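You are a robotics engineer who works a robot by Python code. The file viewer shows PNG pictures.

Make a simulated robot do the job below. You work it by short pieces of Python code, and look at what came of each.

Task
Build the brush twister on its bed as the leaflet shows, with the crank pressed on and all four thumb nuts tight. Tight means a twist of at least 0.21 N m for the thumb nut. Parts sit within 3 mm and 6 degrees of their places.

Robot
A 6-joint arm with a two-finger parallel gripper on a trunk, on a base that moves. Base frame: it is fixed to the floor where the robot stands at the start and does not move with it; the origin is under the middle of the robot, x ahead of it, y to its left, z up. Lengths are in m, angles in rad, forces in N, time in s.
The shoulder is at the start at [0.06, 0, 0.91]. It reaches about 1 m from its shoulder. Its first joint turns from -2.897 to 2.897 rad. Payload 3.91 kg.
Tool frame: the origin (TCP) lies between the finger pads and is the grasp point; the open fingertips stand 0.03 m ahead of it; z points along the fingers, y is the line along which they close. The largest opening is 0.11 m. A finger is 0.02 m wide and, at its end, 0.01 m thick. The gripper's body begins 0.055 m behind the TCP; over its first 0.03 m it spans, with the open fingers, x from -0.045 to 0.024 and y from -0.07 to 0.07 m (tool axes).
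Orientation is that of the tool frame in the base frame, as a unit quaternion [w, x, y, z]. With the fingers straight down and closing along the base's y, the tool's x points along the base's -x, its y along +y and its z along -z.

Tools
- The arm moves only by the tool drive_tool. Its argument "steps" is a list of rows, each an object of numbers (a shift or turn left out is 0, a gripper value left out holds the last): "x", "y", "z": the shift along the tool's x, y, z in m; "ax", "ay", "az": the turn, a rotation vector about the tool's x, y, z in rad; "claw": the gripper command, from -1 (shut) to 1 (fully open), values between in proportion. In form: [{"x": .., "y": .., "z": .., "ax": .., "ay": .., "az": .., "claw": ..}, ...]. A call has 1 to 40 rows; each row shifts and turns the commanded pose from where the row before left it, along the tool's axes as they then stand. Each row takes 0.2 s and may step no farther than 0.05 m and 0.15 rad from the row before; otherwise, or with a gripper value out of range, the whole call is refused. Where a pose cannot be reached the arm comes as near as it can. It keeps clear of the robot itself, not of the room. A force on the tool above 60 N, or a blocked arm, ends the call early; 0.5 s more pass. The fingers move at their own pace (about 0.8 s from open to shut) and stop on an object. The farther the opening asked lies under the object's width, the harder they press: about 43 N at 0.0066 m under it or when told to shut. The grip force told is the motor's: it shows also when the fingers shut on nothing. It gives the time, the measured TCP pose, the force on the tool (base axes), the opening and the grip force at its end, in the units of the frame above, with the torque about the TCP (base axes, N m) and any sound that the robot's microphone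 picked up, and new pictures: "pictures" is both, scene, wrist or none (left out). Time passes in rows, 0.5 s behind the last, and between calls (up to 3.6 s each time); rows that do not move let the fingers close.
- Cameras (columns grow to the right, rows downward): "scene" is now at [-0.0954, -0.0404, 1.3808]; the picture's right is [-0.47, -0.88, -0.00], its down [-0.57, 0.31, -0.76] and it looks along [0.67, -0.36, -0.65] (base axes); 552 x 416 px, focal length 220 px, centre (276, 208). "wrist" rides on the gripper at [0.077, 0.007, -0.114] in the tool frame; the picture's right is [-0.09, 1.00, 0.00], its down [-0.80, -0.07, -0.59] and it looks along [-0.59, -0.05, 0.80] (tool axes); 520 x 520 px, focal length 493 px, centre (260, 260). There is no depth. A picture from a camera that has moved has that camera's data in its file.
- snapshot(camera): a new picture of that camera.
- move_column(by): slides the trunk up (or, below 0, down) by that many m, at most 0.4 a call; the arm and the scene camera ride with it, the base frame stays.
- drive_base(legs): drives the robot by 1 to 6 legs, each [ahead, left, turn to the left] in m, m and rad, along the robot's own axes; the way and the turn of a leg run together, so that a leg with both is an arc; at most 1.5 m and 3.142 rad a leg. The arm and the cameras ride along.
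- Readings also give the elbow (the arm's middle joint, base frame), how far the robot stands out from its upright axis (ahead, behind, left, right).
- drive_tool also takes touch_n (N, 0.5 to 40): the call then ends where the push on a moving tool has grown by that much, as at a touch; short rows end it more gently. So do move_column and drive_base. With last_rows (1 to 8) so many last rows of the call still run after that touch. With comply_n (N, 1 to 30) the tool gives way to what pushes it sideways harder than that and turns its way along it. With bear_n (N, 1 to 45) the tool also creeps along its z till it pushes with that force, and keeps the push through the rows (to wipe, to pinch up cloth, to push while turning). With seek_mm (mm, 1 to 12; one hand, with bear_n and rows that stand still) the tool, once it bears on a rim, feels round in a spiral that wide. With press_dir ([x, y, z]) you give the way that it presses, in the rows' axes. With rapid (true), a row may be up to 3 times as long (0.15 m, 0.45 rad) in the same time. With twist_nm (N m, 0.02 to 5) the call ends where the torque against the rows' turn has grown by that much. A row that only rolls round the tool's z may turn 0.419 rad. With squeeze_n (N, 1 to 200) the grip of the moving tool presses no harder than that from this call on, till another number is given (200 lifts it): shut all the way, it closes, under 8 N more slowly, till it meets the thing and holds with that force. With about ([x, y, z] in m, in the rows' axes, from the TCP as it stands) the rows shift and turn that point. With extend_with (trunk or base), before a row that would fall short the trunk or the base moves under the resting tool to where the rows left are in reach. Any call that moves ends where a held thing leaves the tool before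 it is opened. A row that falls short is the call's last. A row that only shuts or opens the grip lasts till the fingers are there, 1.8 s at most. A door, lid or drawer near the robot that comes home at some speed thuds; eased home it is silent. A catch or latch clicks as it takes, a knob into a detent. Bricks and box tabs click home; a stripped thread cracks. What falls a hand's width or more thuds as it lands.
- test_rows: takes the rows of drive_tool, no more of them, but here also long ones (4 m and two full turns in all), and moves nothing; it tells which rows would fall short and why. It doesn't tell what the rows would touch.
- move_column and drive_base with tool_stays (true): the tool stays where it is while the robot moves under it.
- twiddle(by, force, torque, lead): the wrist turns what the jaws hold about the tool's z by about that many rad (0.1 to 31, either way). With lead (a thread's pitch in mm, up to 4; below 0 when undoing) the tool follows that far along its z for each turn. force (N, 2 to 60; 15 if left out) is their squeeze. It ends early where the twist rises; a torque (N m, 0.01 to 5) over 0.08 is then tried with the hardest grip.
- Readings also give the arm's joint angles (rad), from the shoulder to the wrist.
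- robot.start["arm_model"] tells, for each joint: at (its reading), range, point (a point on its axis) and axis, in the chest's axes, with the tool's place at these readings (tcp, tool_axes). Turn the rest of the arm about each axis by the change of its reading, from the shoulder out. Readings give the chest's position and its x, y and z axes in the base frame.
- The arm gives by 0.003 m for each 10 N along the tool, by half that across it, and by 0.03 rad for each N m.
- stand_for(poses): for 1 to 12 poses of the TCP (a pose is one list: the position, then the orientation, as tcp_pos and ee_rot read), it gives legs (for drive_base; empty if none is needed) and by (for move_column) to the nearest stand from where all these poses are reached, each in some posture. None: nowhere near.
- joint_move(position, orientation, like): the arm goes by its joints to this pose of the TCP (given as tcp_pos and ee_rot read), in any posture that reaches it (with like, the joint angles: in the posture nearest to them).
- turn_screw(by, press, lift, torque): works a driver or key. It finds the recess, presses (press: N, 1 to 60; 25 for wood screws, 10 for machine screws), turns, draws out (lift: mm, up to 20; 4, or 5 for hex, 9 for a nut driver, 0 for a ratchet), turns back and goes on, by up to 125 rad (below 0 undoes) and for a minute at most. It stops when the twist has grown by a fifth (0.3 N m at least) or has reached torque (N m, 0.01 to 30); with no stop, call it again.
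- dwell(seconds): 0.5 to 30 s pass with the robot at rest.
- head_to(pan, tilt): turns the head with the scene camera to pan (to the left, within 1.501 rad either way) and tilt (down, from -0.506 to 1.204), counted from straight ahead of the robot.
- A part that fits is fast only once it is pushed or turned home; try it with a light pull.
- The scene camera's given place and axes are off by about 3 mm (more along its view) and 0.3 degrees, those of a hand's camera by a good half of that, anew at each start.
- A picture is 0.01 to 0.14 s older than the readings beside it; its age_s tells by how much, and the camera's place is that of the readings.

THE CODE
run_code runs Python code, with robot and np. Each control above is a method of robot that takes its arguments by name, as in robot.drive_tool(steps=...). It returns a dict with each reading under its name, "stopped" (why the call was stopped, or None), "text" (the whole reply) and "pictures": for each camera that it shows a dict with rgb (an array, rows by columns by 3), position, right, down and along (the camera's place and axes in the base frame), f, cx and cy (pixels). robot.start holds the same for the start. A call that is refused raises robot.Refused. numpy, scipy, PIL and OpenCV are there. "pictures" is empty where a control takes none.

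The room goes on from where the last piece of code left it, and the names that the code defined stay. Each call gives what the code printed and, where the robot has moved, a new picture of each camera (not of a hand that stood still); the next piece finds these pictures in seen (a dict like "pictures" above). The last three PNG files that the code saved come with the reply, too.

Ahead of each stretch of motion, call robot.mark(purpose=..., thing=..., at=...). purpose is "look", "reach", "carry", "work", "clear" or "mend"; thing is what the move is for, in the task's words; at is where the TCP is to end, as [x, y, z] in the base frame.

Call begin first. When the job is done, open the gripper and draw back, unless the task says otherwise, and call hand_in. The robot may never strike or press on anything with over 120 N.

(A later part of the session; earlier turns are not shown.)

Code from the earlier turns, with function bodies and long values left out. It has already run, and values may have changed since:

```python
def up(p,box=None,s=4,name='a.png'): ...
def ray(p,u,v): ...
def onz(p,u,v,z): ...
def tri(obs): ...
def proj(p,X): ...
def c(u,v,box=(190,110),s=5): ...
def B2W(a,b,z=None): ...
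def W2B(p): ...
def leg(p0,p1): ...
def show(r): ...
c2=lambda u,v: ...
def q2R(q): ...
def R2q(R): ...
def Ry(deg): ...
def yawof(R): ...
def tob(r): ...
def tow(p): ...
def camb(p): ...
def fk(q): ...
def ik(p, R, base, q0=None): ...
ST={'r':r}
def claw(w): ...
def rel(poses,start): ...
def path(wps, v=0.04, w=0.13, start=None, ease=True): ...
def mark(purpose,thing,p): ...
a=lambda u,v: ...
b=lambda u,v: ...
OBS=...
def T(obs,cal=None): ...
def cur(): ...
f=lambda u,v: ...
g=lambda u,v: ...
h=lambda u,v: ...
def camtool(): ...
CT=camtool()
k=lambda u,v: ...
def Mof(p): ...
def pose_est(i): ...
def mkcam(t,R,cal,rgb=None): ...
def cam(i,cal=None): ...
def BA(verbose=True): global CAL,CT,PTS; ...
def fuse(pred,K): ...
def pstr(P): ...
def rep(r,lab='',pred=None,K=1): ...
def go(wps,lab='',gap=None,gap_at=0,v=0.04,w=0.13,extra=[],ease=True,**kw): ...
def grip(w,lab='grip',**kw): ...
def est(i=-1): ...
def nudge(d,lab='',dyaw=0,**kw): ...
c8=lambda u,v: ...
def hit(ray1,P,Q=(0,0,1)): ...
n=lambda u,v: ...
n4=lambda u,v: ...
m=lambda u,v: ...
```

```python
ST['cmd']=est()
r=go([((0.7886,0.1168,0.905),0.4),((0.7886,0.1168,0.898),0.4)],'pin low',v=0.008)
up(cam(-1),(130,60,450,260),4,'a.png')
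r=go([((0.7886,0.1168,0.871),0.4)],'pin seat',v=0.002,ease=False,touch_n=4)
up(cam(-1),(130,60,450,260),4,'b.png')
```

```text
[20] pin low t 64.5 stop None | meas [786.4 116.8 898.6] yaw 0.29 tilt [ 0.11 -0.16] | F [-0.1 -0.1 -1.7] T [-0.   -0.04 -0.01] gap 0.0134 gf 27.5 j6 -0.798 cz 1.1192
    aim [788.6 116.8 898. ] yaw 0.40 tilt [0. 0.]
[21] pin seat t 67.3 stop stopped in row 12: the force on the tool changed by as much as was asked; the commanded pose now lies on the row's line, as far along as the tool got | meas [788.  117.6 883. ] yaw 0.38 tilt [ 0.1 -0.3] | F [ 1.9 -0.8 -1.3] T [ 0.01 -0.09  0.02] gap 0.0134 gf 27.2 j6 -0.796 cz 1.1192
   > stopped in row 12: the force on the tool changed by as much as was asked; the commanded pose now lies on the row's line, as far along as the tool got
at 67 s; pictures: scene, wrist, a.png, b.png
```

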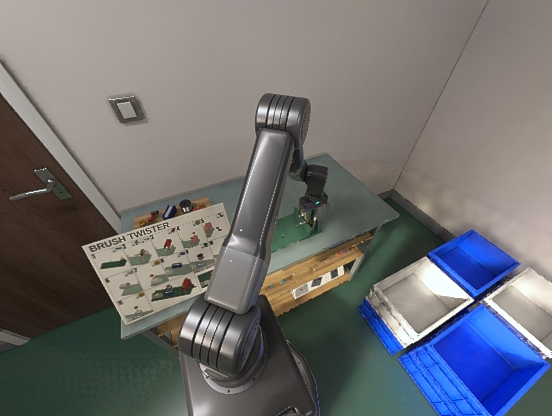

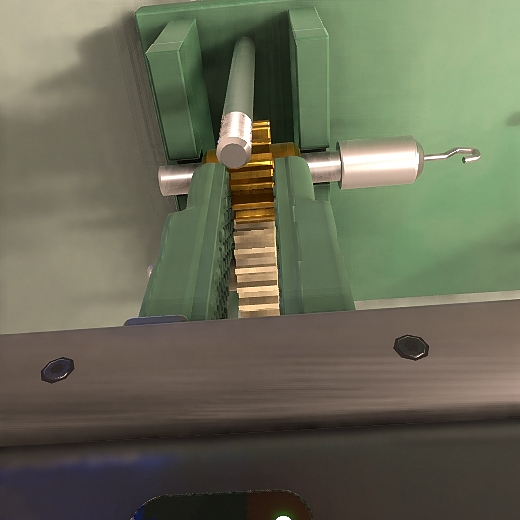

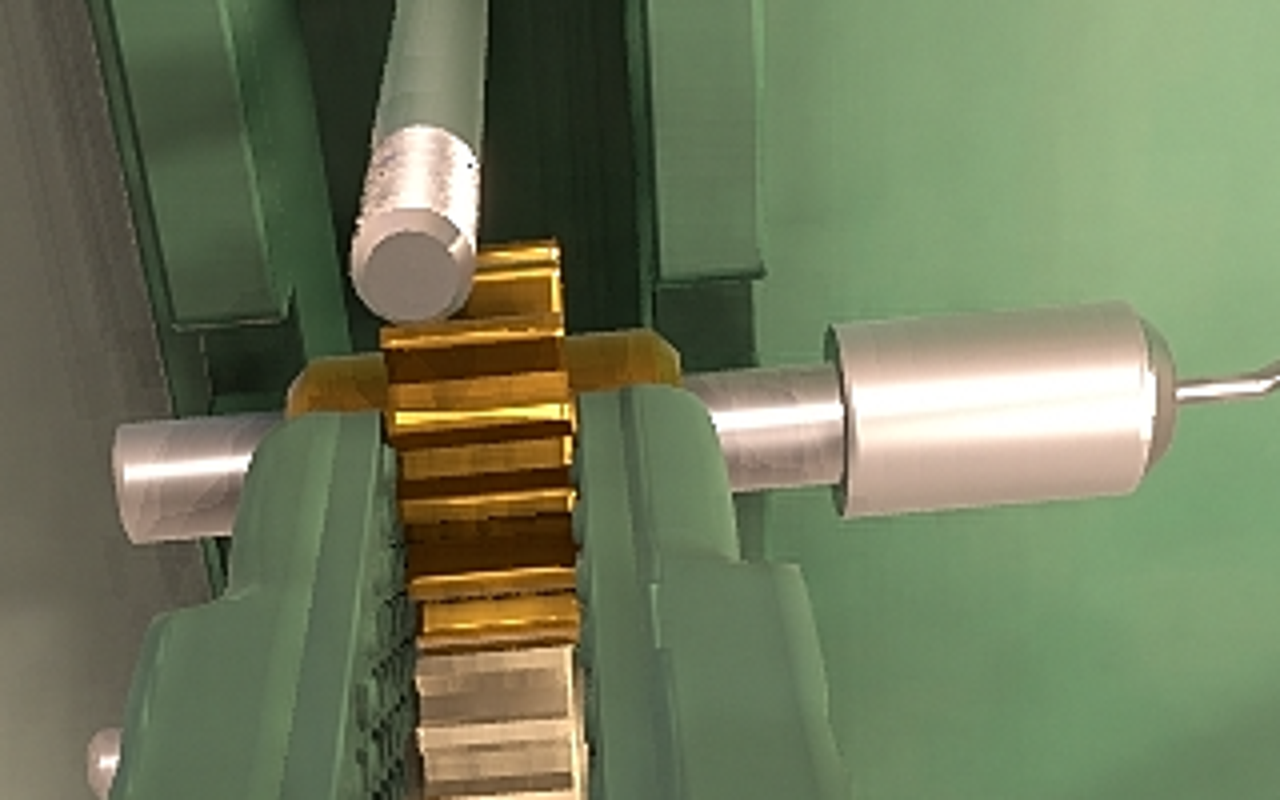

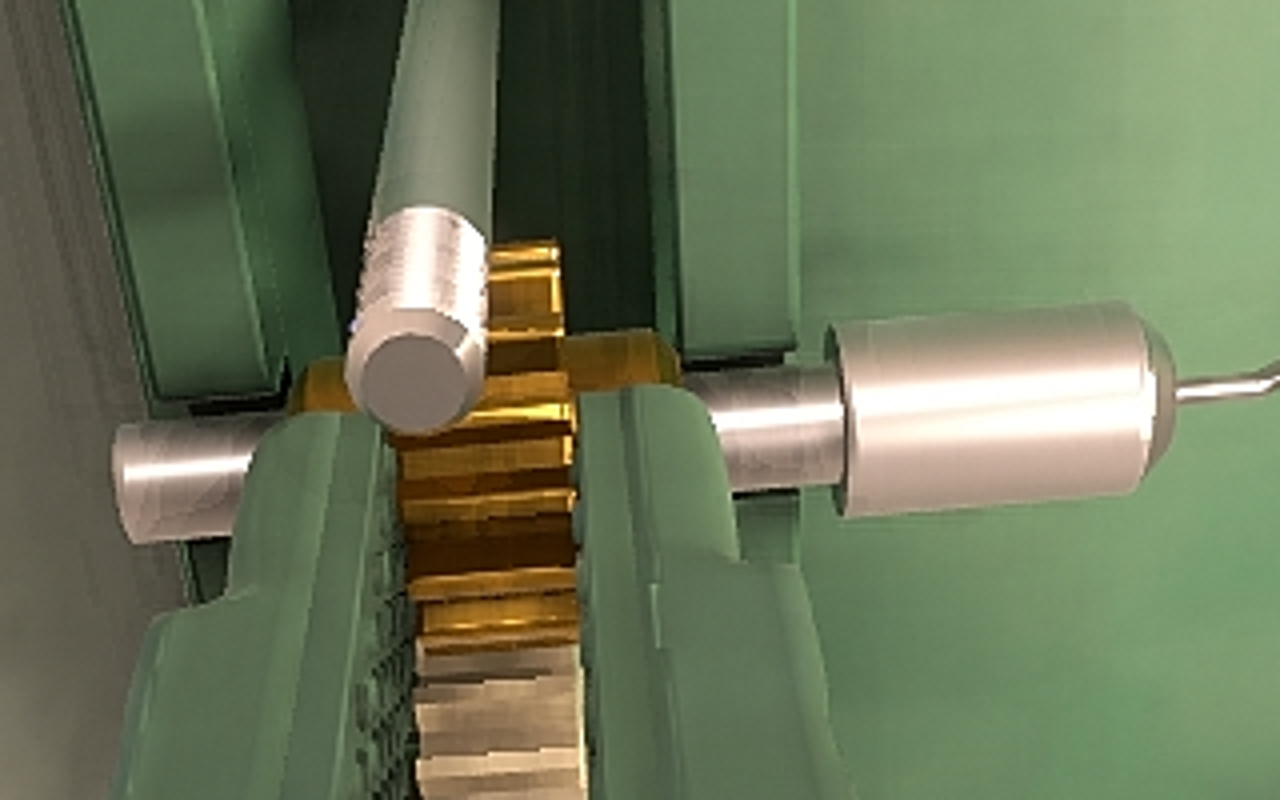

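```python
r=nudge([(0.9,-0.2,-0.5),(0.9,-0.2,-11)],'pin seat2',v=0.0015,ease=False,touch_n=6)
up(cam(-1),(130,60,450,260),4,'b.png')
```

```text
[22] pin seat2 t 69.4 stop stopped in row 8: the force on the tool changed by as much as was asked; the commanded pose now lies on the row's line, as far along as the tool got | meas [787.8 116.6 875.3] yaw 0.30 tilt [ 0.31 -0.19] | F [ 0.3  3.2 -1.7] T [ 0.14 -0.02 -0.01] gap 0.0134 gf 27.8 j6 -0.803 cz 1.1192
   > stopped in row 8: the force on the tool changed by as much as was asked; the commanded pose now lies on the row's line, as far along as the tool got
at 69 s; pictures: scene, wrist, b.png
```

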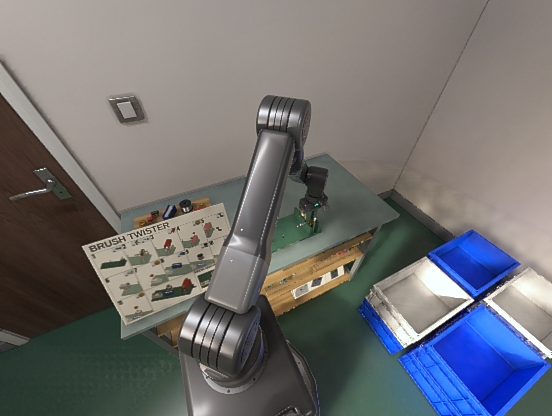

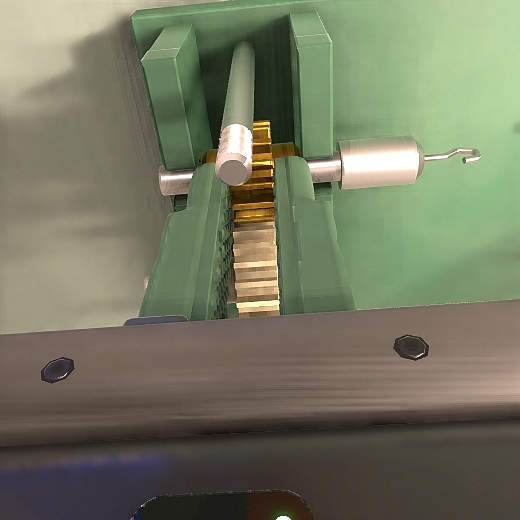

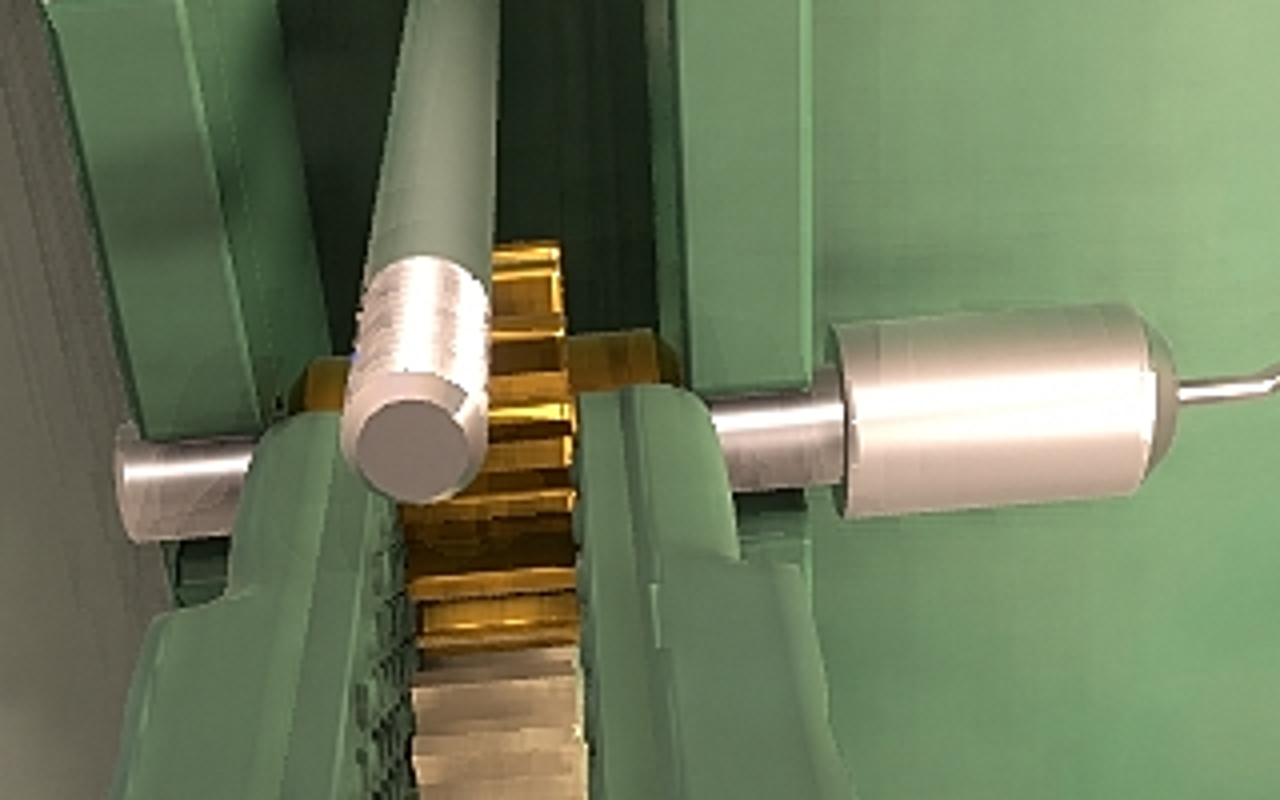

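```python
def release(w,dz,lab,v=0.03):
    s=cur();y=yawof(s[1]);y+=360*np.round((ST.get('yaw',0)-y)/360)
    rows,poses=path([((s[0][0],s[0][1],s[0][2]+dz),y)],v=v)
    r=robot.drive_tool(steps=[{'claw':claw(w)}]+rows,pictures='wrist');return rep(r,lab,poses[-1],0.5)
mark('clear','hook shaft with pinion',(0.788,0.117,0.96))
r=release(0.03,0.085,'pin left')
up(cam(-1),(110,0,430,260),4,'a.png')
up(cam(4),(60,35,200,260),5,'b.png')
C=cam(4)
for base,top in [((465,153),(447,184)),((275,168),(240,205))]:
    P=onz(C,base[0]/3,base[1]/3,0.787);print(P*1000,hit(ray(C,top[0]/3,top[1]/3),P))
for z in (0.82,0.825,0.83): print([np.round(onz(C,u/3,v/3,z)*1000,1) for u,v in [(240,205),(447,184),(368,660),(536,648),(351,241),(444,622)]])
```

```text
[23] pin left t 71.5 stop None | meas [788.6 116.8 960.2] yaw 0.30 tilt [-0.21  0.05] | F [ 0.5 -0.8  0.5] T [0.01 0.01 0.01] gap 0.0306 gf 0.0 j6 -0.801 cz 1.1192
    aim [787.8 116.6 960.3] yaw 0.30 tilt [0. 0.]
[326.7228 288.2593 787.    ] (array([0.3267, 0.2883, 0.8181]), np.float64(0.0006555989494042407))
[380.6812 287.3391 787.    ] (array([0.3807, 0.2873, 0.8225]), np.float64(0.0007248975431498997))
[array([381.2, 288.5, 820. ]), array([325.8, 288.3, 820. ]), array([383.3, 429. , 820. ]), array([329.1, 429.5, 820. ]), array([354.6, 300.3, 820. ]), array([356. , 417.5, 820. ])]
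[array([379.4, 287.4, 825. ]), array([324.6, 287.1, 825. ]), array([381.4, 426.1, 825. ]), array([327.8, 426.6, 825. ]), array([353., 299., 825.]), array([354.4, 414.7, 825. ])]
[array([377.5, 286.2, 830. ]), array([323.5, 285.9, 830. ]), array([379.5, 423.2, 830. ]), array([326.6, 423.7, 830. ]), array([351.5, 297.6, 830. ]), array([352.9, 412. , 830. ])]
at 72 s; pictures: scene, wrist, a.png, b.png
```

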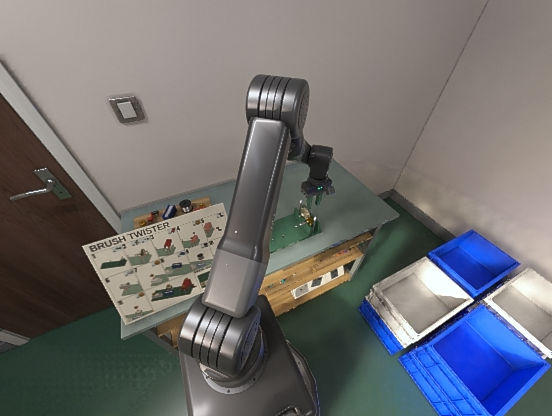

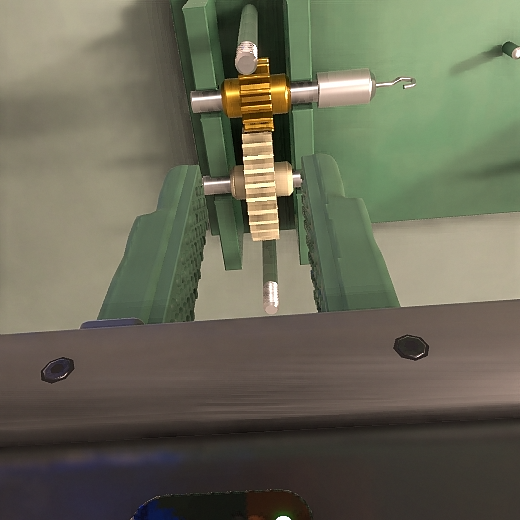

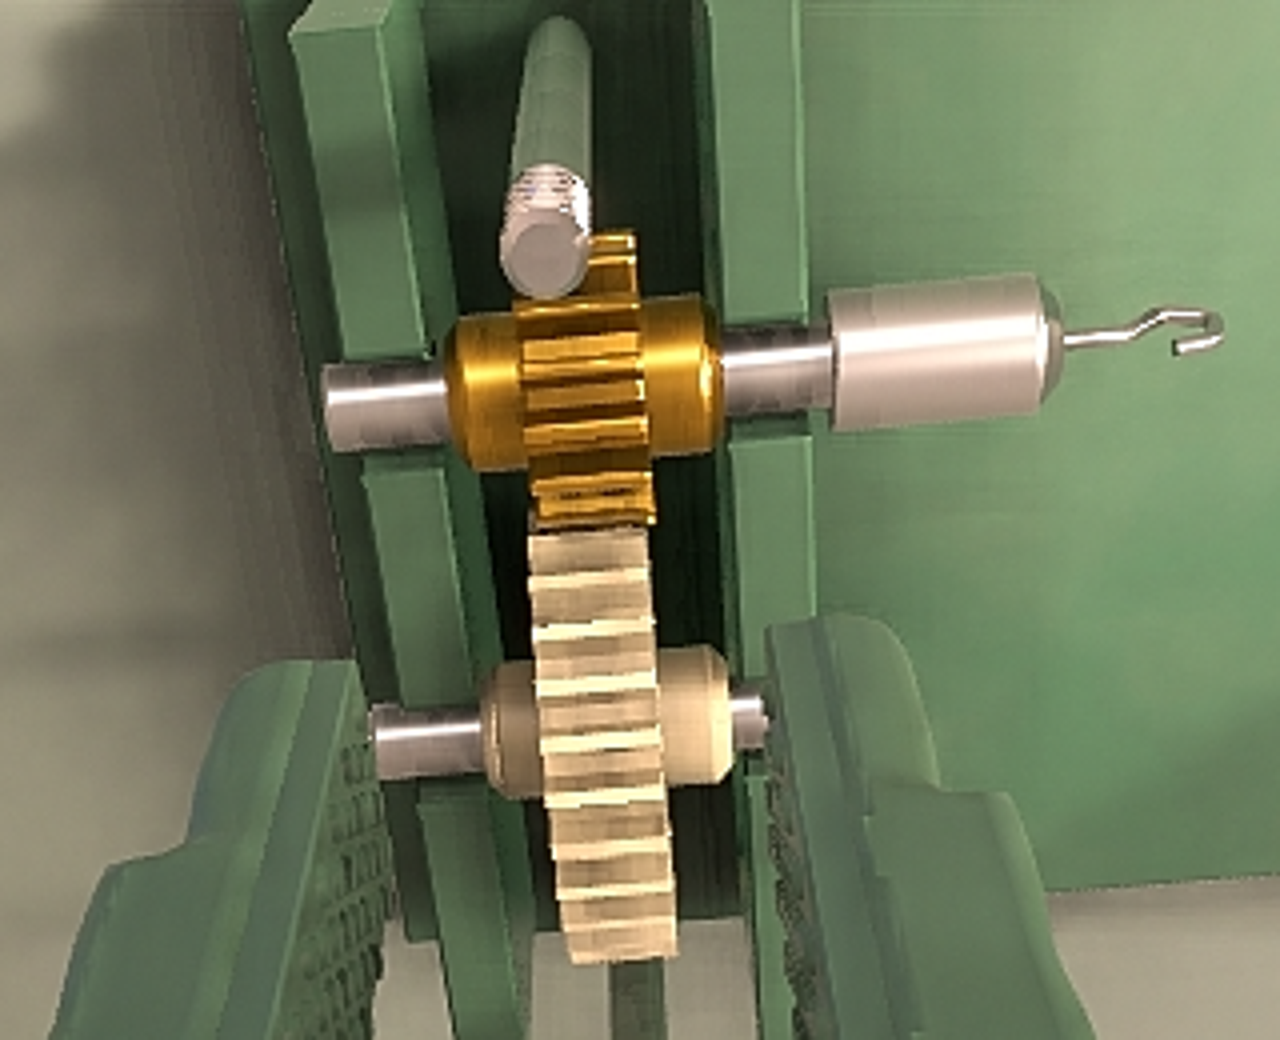

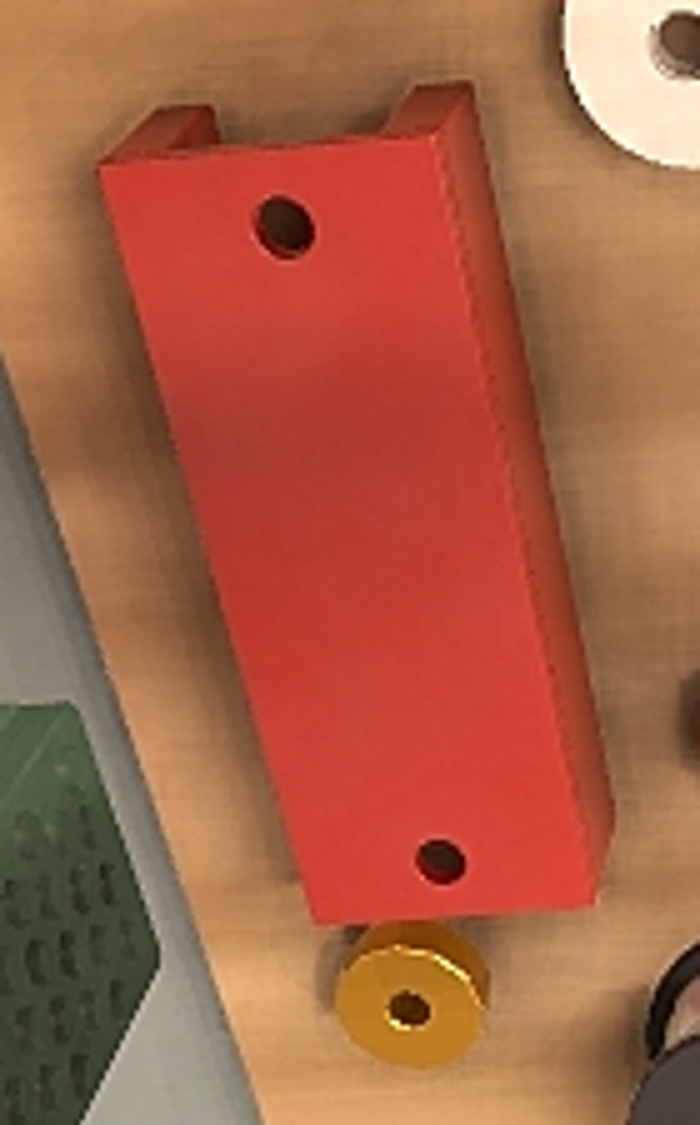

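```python
m=lambda u,v:(23,110+u/4,v/4)
OBS['studF'].append(m(544,256));OBS['studB'].append((23,271.3,309.7));OBS['B0h'].append(m(291,36));OBS['pin2'].append((23,518.5,54))
OBS['pin2'].pop()
mark('reach','red cover',(0.3547,0.350,0.828))
r=go([((0.74,0.19,0.99),0),((0.55,0.32,0.99),0),((0.39,0.335,0.955),-0.7),((0.355,0.335,0.925),-0.7)],'cover above',gap=0.075)
up(cam(-1),(60,0,460,330),3,'a.png')
```

```text
[24] cover above t 75.7 stop None | meas [354.8 332.9 924.8] yaw -0.91 tilt [-0.39  0.33] | F [-0.8  0.7 -0.4] T [ 0.01 -0.01  0.  ] gap 0.0747 gf 0.0 j6 0.079 cz 1.1188
    aim [355. 335. 925.] yaw -0.70 tilt [0. 0.]
at 76 s; pictures: scene, wrist, a.png
```

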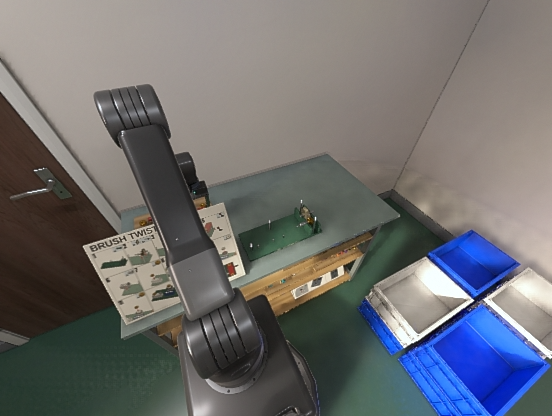

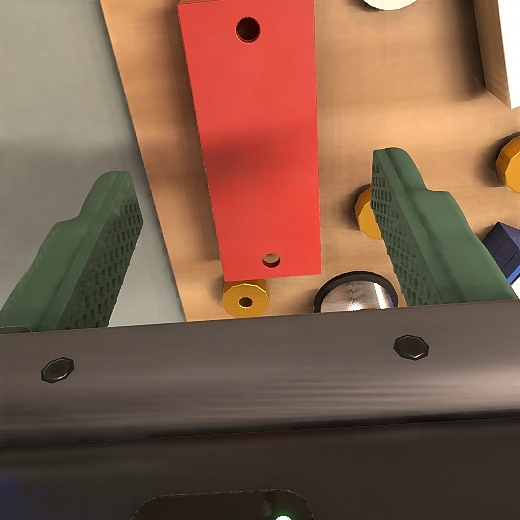

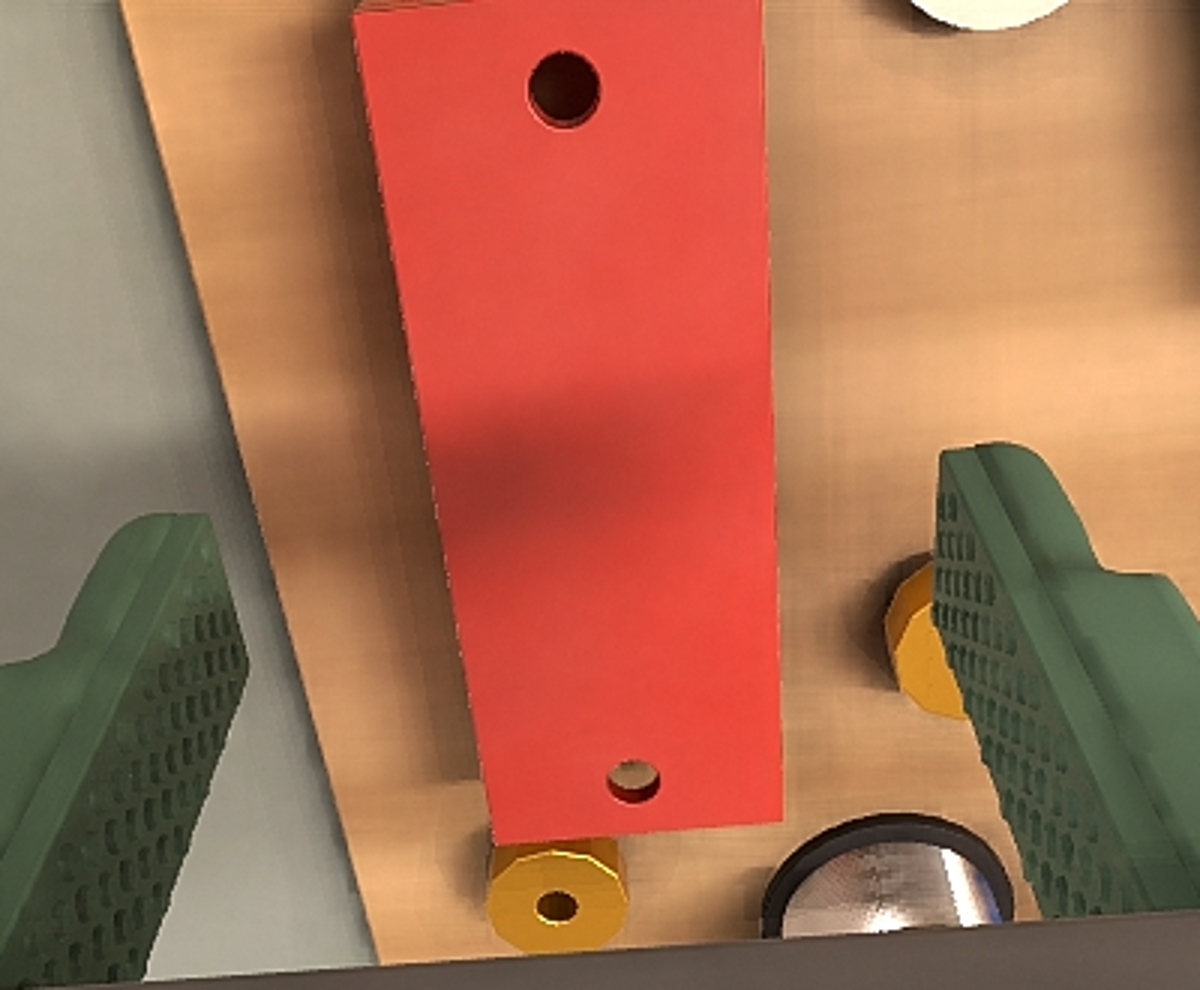

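```python
m=lambda u,v:(24,60+u/3,v/3);q4=lambda u,v:(4,60+u/5,35+v/5)
OBS.update(ch1=[m(564,89),q4(285,227)],ch2=[m(634,781),q4(441,862)],cc1=[m(354,14),q4(98,164)],cc3=[m(495,845),q4(313,925)],cc4=[m(783,821),q4(594,905)],nut4=[m(558,906),q4(409,1009)])
BA(False);print(pstr(est()))
for k_ in ['ch1','ch2','cc1','cc3','cc4','nut4','studF','studB']: print(k_,PTS[k_]*1000)
print(np.linalg.norm(PTS['ch1']-PTS['ch2']),np.linalg.norm(PTS['studF']-PTS['studB']))
for z in(0.822,0.824,0.826):
    A_,B_=onz(cam(24),*m(564,89)[1:],z),onz(cam(24),*m(634,781)[1:],z);print(z,A_*1000,B_*1000,np.linalg.norm(A_-B_),np.degrees(np.arctan2(-(B_-A_)[0],(B_-A_)[1])),np.linalg.norm(onz(cam(24),*m(528,90)[1:],z)-onz(cam(24),*m(601,88)[1:],z)))
```

```text
cal mm/mrad [-0.9102  2.7346  0.9681 -3.0772  2.9024  1.9022] finger [-0.4696  1.0814 -0.2424] cost 55.81705582456989 365
[355.2 333.1 925.1] yaw -0.92 tilt [-0.37  0.32]
ch1 [353.4739 299.4261 822.0993]
ch2 [354.7888 416.048  821.5908]
cc1 [379.7313 287.2565 823.0216]
cc3 [381.8057 426.8537 822.8211]
cc4 [328.1391 428.0882 821.6992]
nut4 [374.2163 458.6697 804.5431]
studF [788.785   88.3809 890.5508]
studB [788.0588 204.412  891.3924]
0.11663042039019358 0.11603637417464133
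0.822 [353.4841 299.424  822.    ] [354.7371 415.6701 822.    ] 0.11625294300592277 -0.6175703413056902 0.009888659099516835
0.824 [353.4147 299.0477 824.    ] [354.6562 414.2224 824.    ] 0.11518146600489243 -0.6175703413056771 0.00979751757206647
0.826 [353.3454 298.6713 826.    ] [354.5753 412.7747 826.    ] 0.11410998900386196 -0.6175703413056645 0.009706376044616109
at 76 s; pictures: none, as the robot has not moved
```

```python
ST['cmd']=est()
r=go([((0.354,0.349,0.88),-0.62),((0.354,0.350,0.830),-0.62)],'cover down',v=0.025)
up(cam(-1),(0,0,520,330),2,'a.png')
mark('work','red cover',(0.354,0.350,0.830))
r=grip(0,squeeze_n=30)
up(cam(-1),(60,0,460,330),3,'b.png')
```

```text
[25] cover down t 77.4 stop None | meas [354.7 352.3 831.6] yaw -0.35 tilt [0.03 0.1 ] | F [-0.3  0.6 -1. ] T [ 0.03 -0.04  0.01] gap 0.0747 gf 0.1 j6 0.075 cz 1.1188
    aim [354. 350. 830.] yaw -0.62 tilt [0. 0.]
[26] grip t 79.8 stop None | meas [353.6 351.1 830.6] yaw -0.34 tilt [ 0.08 -0.05] | F [-0.3  0.9 -0.1] T [-0.13 -0.02  0.  ] gap 0.0535 gf 27.1 j6 0.077 cz 1.1187
    aim [354.3 351.1 830.8] yaw -0.48 tilt [0.02 0.05]
   > mean force: [-0.12, 0.11, 0.25]
at 80 s; pictures: scene, wrist, a.png, b.png
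```

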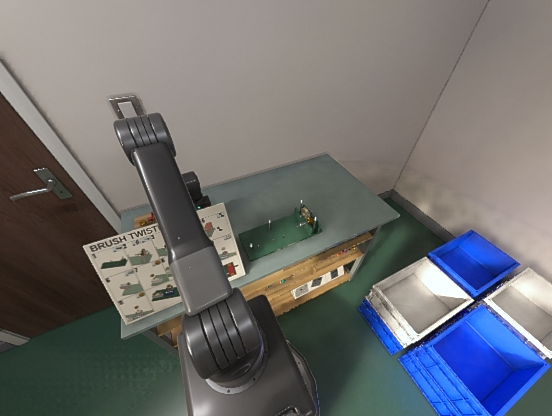

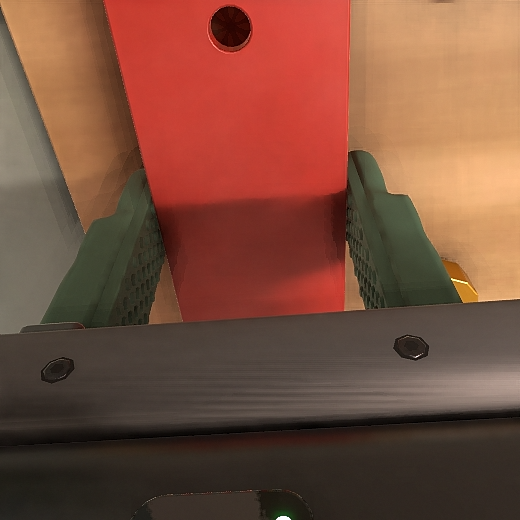

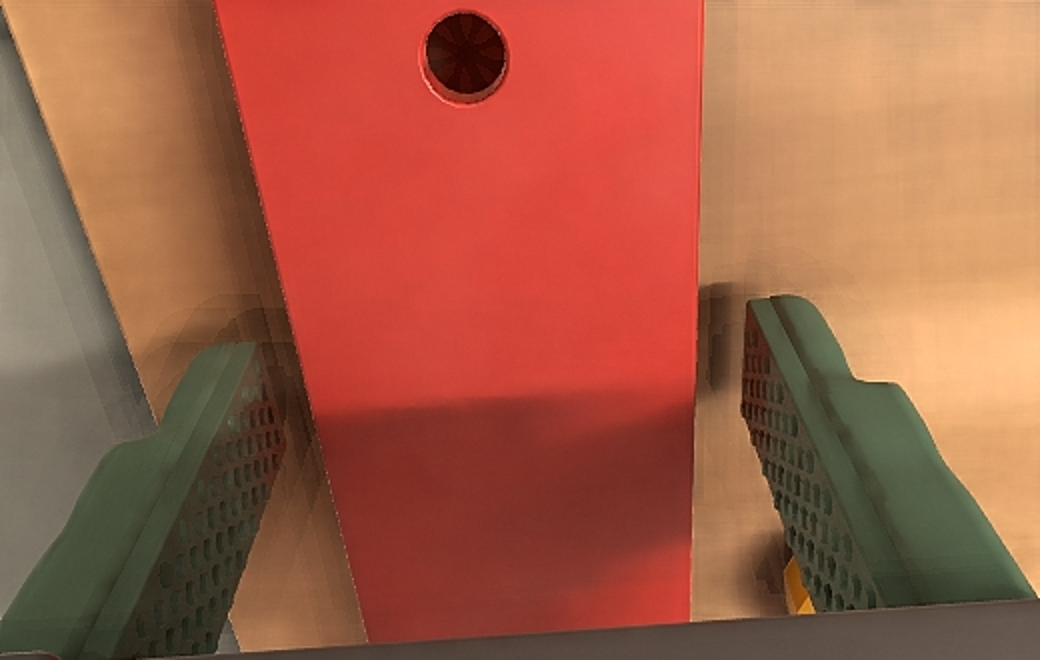

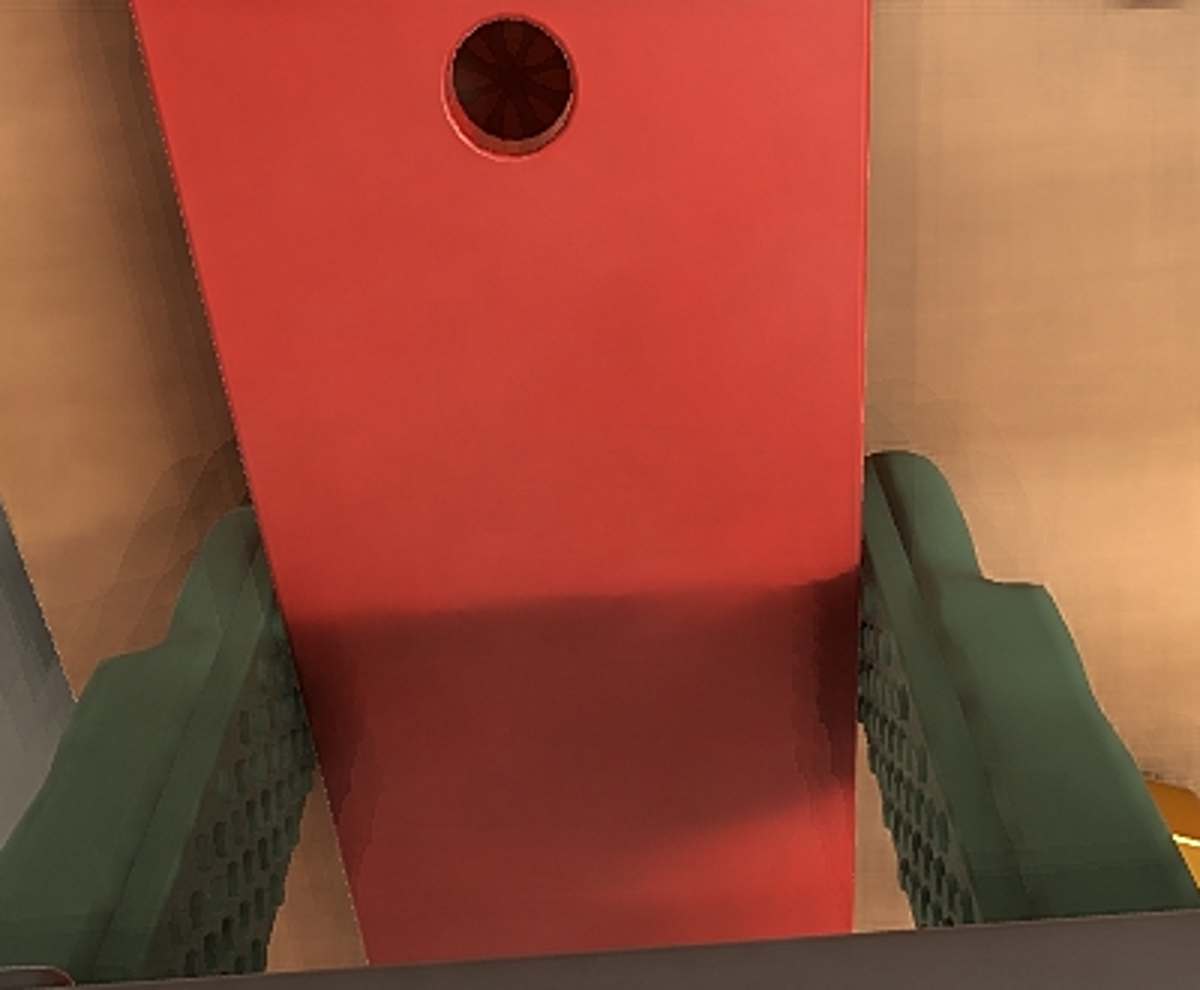

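```python
m=lambda u,v:(60+u/3,v/3)
for z in (0.0085,):
    print([np.round(onz(CT,*m(*uv),z)*1000,2) for uv in [(510,87),(131,0),(369,964),(871,0),(854,930)]])
mark('carry','red cover',(0.7885,0.140,0.8845))
p0=cur()[0]
r=go([((p0[0],p0[1],0.87),-0.4),((0.37,0.35,0.925),-0.4),((0.55,0.31,0.985),0),((0.76,0.16,0.985),0.4),((0.7885,0.140,0.955),0.4),((0.7885,0.140,0.92),0.4)],'cover over')
up(cam(-1),(60,0,460,330),3,'a.png');up(cam(-1),(190,0,270,70),10,'b.png')
```

```text
[array([52.07,  0.04,  8.5 ]), array([ 60.46, -27.01,   8.5 ]), array([-36.85, -27.17,   8.5 ]), array([55.55, 27.3 ,  8.5 ]), array([-36.74,  27.12,   8.5 ])]
[27] cover over t 84.5 stop None | meas [787.9 140.6 919.7] yaw 0.38 tilt [ 0.08 -0.14] | F [-0.4 -0.8 -3.3] T [-0.03 -0.01  0.01] gap 0.0535 gf 27.1 j6 -0.771 cz 1.119
    aim [788.5 140.  920. ] yaw 0.40 tilt [0. 0.]
at 85 s; pictures: scene, wrist, a.png, b.png
```

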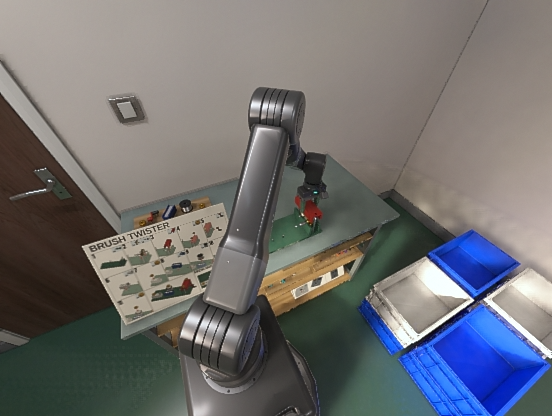

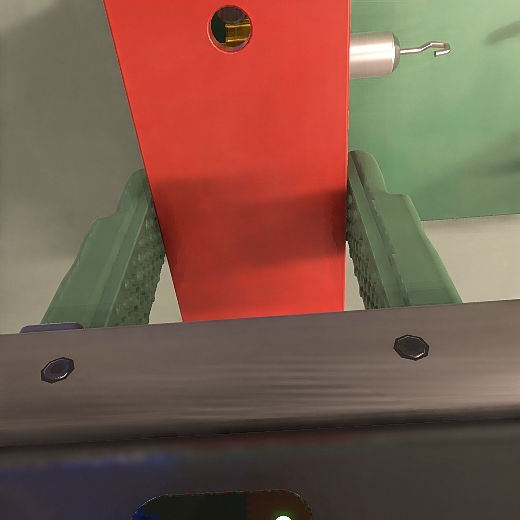

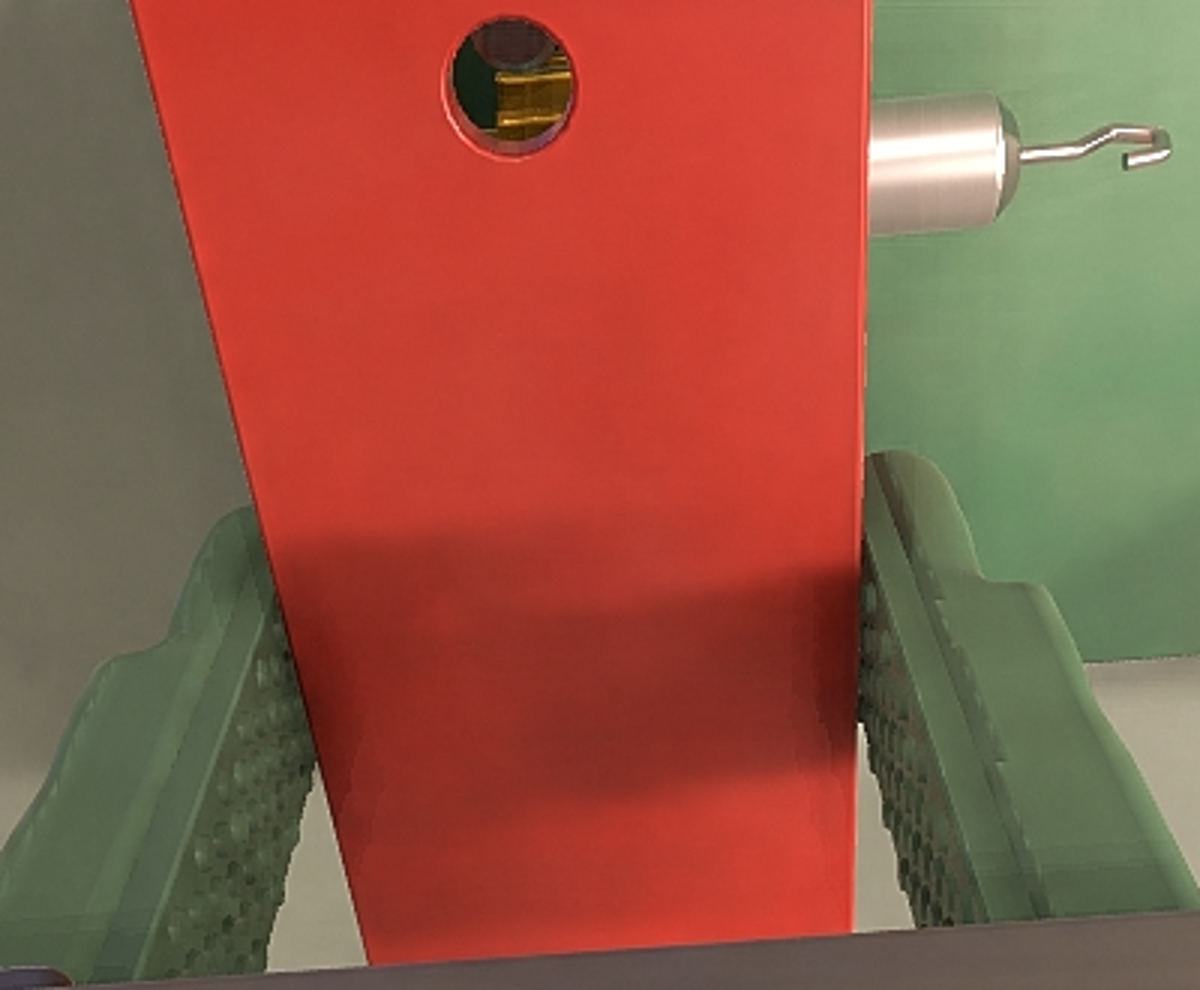

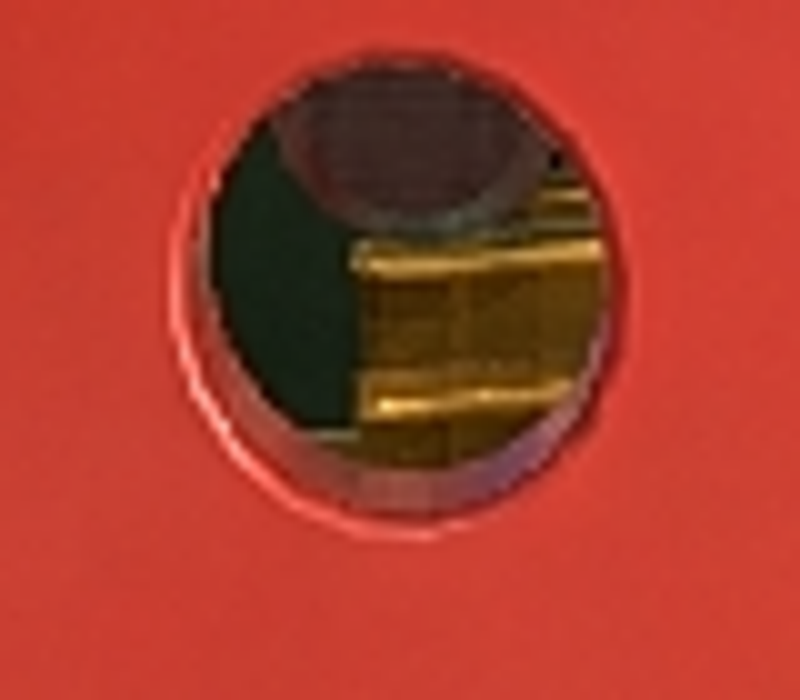

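```python
q=onz(CT,231.2,10,0.029);print(q*1000)
d=cur()[1]@(q-np.array([0.05207,0.00004,q[2]]));print('shift',d*1000)
d=d*1000;d[2]=0
r=nudge([d+(0,0,-5),d+(0,0,-42)],'cover seat',v=0.003,ease=False,touch_n=5)
up(cam(-1),(60,0,460,330),3,'a.png')
```

```text
[52.6639 -0.5162 29.    ]
shift [ 0.5602 -0.5902  0.0005]
[28] cover seat t 86.5 stop stopped in row 8: the force on the tool changed by as much as was asked; the commanded pose now lies on the row's line, as far along as the tool got | meas [787.8 140.8 904.3] yaw 0.38 tilt [ 0.12 -0.13] | F [-0.3 -1.1 -2.3] T [-0.05  0.04 -0.03] gap 0.0535 gf 26.4 j6 -0.77 cz 1.119
   > stopped in row 8: the force on the tool changed by as much as was asked; the commanded pose now lies on the row's line, as far along as the tool got
at 87 s; pictures: scene, wrist, a.png
```

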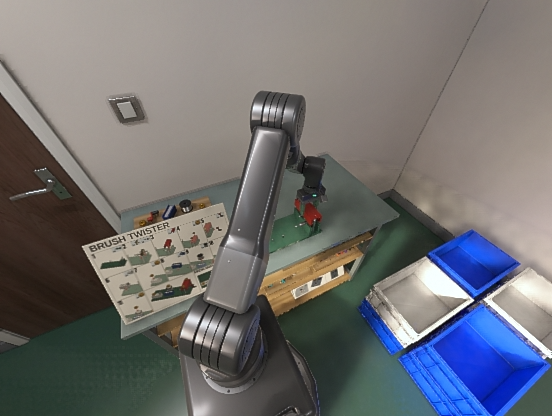

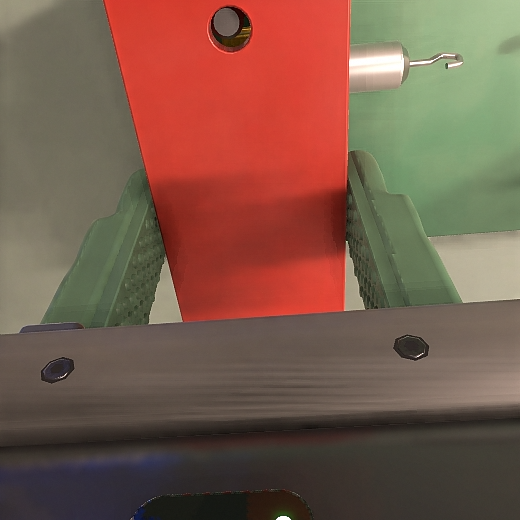

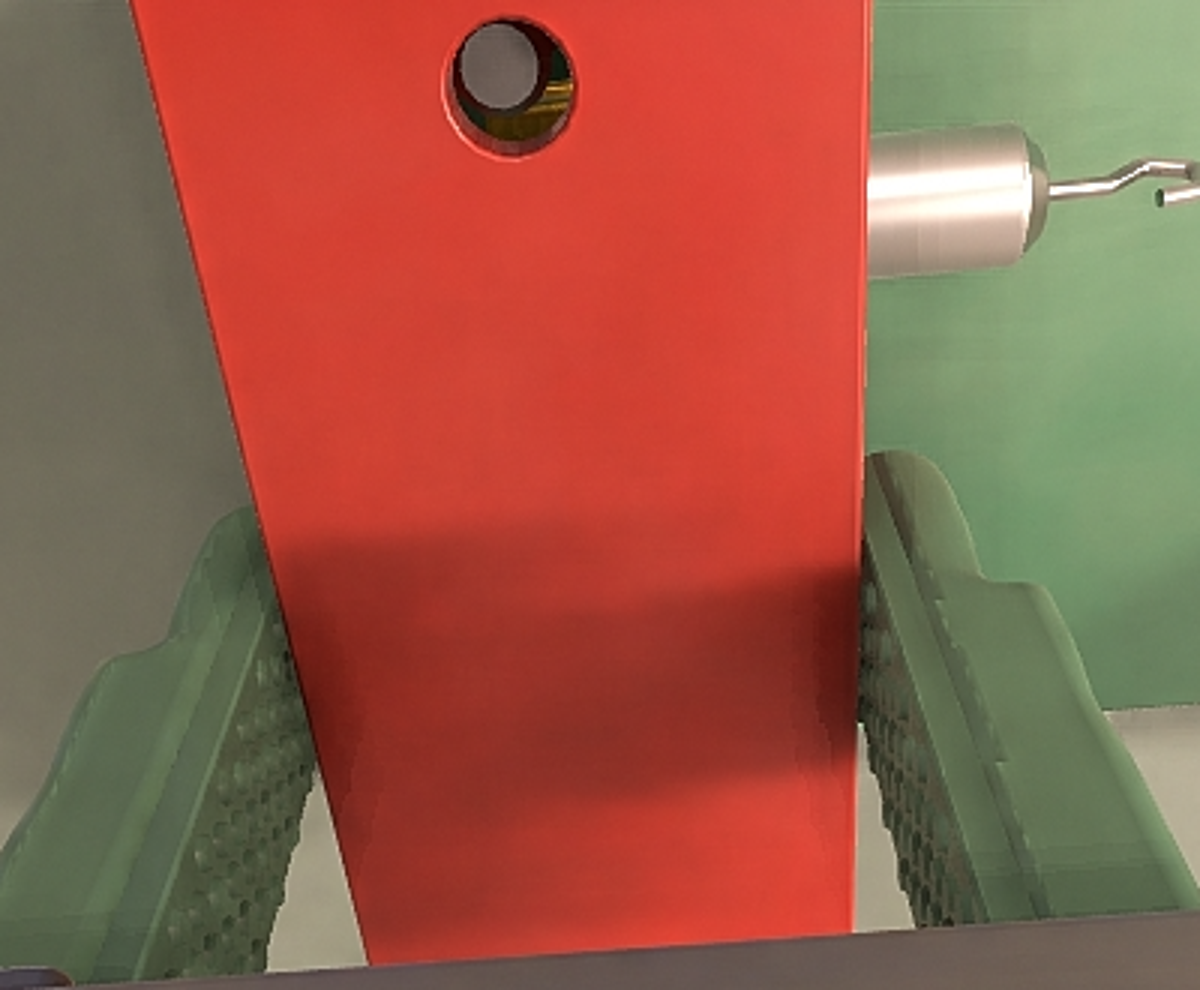

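```python
r=nudge([(1.1,-0.9,0),(1.1,-0.9,-26)],'cover seat2',v=0.003,ease=False,touch_n=8)
up(cam(-1),(60,0,460,330),3,'a.png')
```

```text
[29] cover seat2 t 88.9 stop stopped in row 9: the force on the tool changed by as much as was asked; the commanded pose now lies on the row's line, as far along as the tool got | meas [789.3 139.9 887.8] yaw 0.41 tilt [ 0.13 -0.16] | F [-1.4 -1.4 -1.5] T [0.01 0.01 0.02] gap 0.0535 gf 26.7 j6 -0.778 cz 1.1189
   > stopped in row 9: the force on the tool changed by as much as was asked; the commanded pose now lies on the row's line, as far along as the tool got
at 89 s; pictures: scene, wrist, a.png
```

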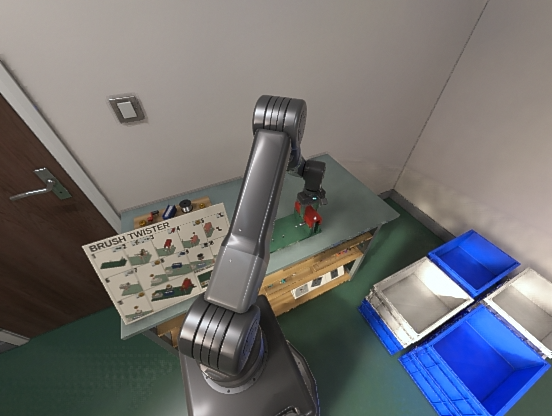

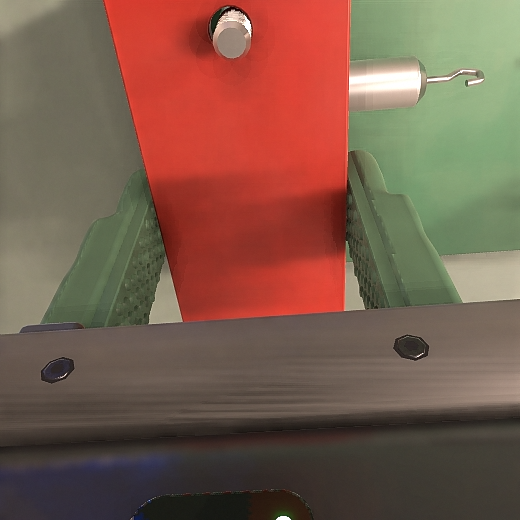

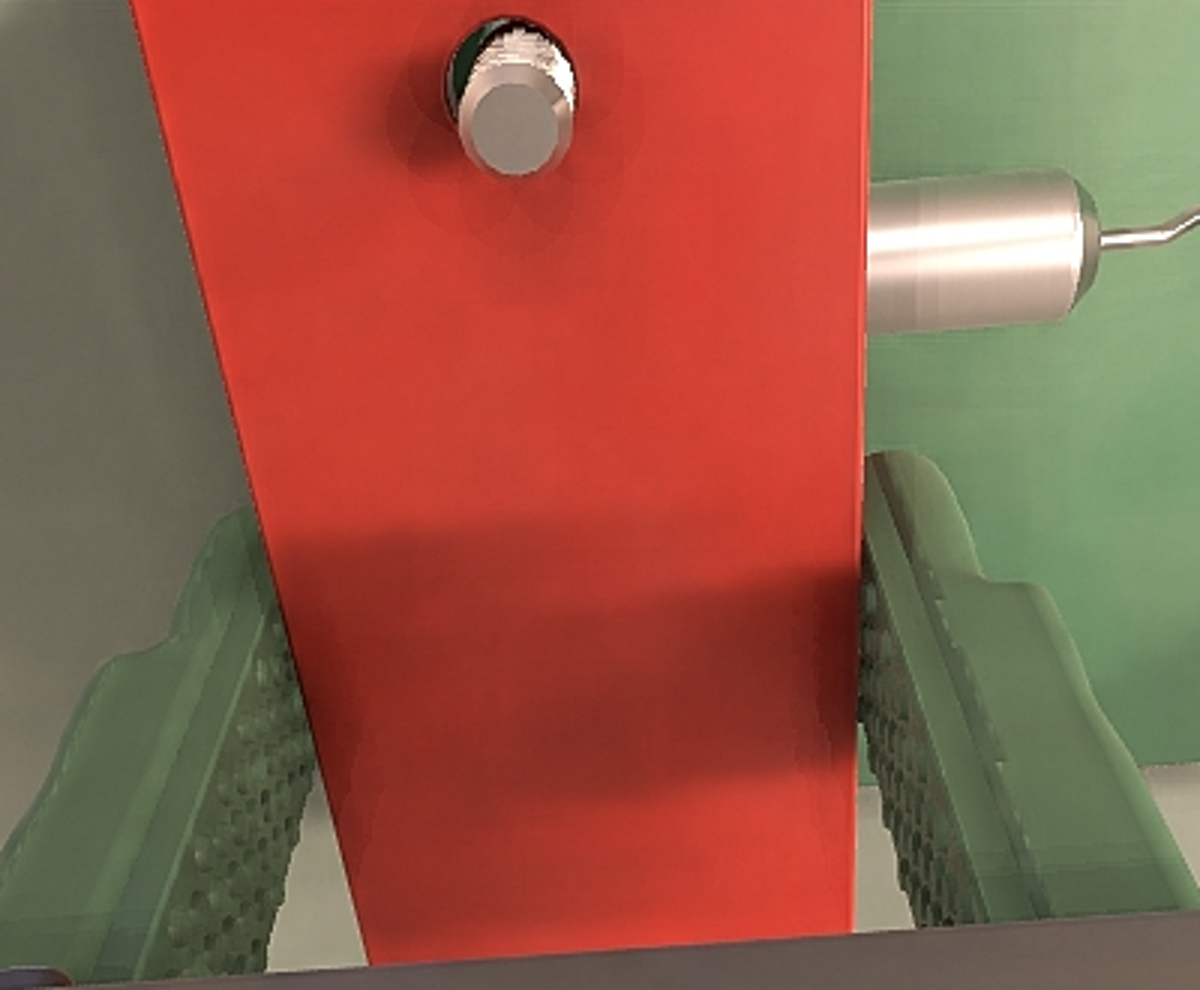

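```python
mark('clear','red cover',(0.789,0.14,0.97))
r=release(0.07,0.085,'cover left')
up(cam(-1),(110,0,430,300),4,'a.png')
up(cam(6),(0,105,100,205),10,'b.png')
up(cam(18),(75,230,175,330),10,'c.png')
```

```text
[30] cover left t 90.9 stop None | meas [790.1 138.5 973.9] yaw 0.40 tilt [ 0.1  -0.11] | F [ 0.6 -0.3 -0.3] T [-0.01 -0.01 -0.02] gap 0.0701 gf 0.0 j6 -0.78 cz 1.119
    aim [789.3 139.9 972.8] yaw 0.41 tilt [0. 0.]
at 91 s; pictures: scene, wrist, a.png, b.png, c.png
```

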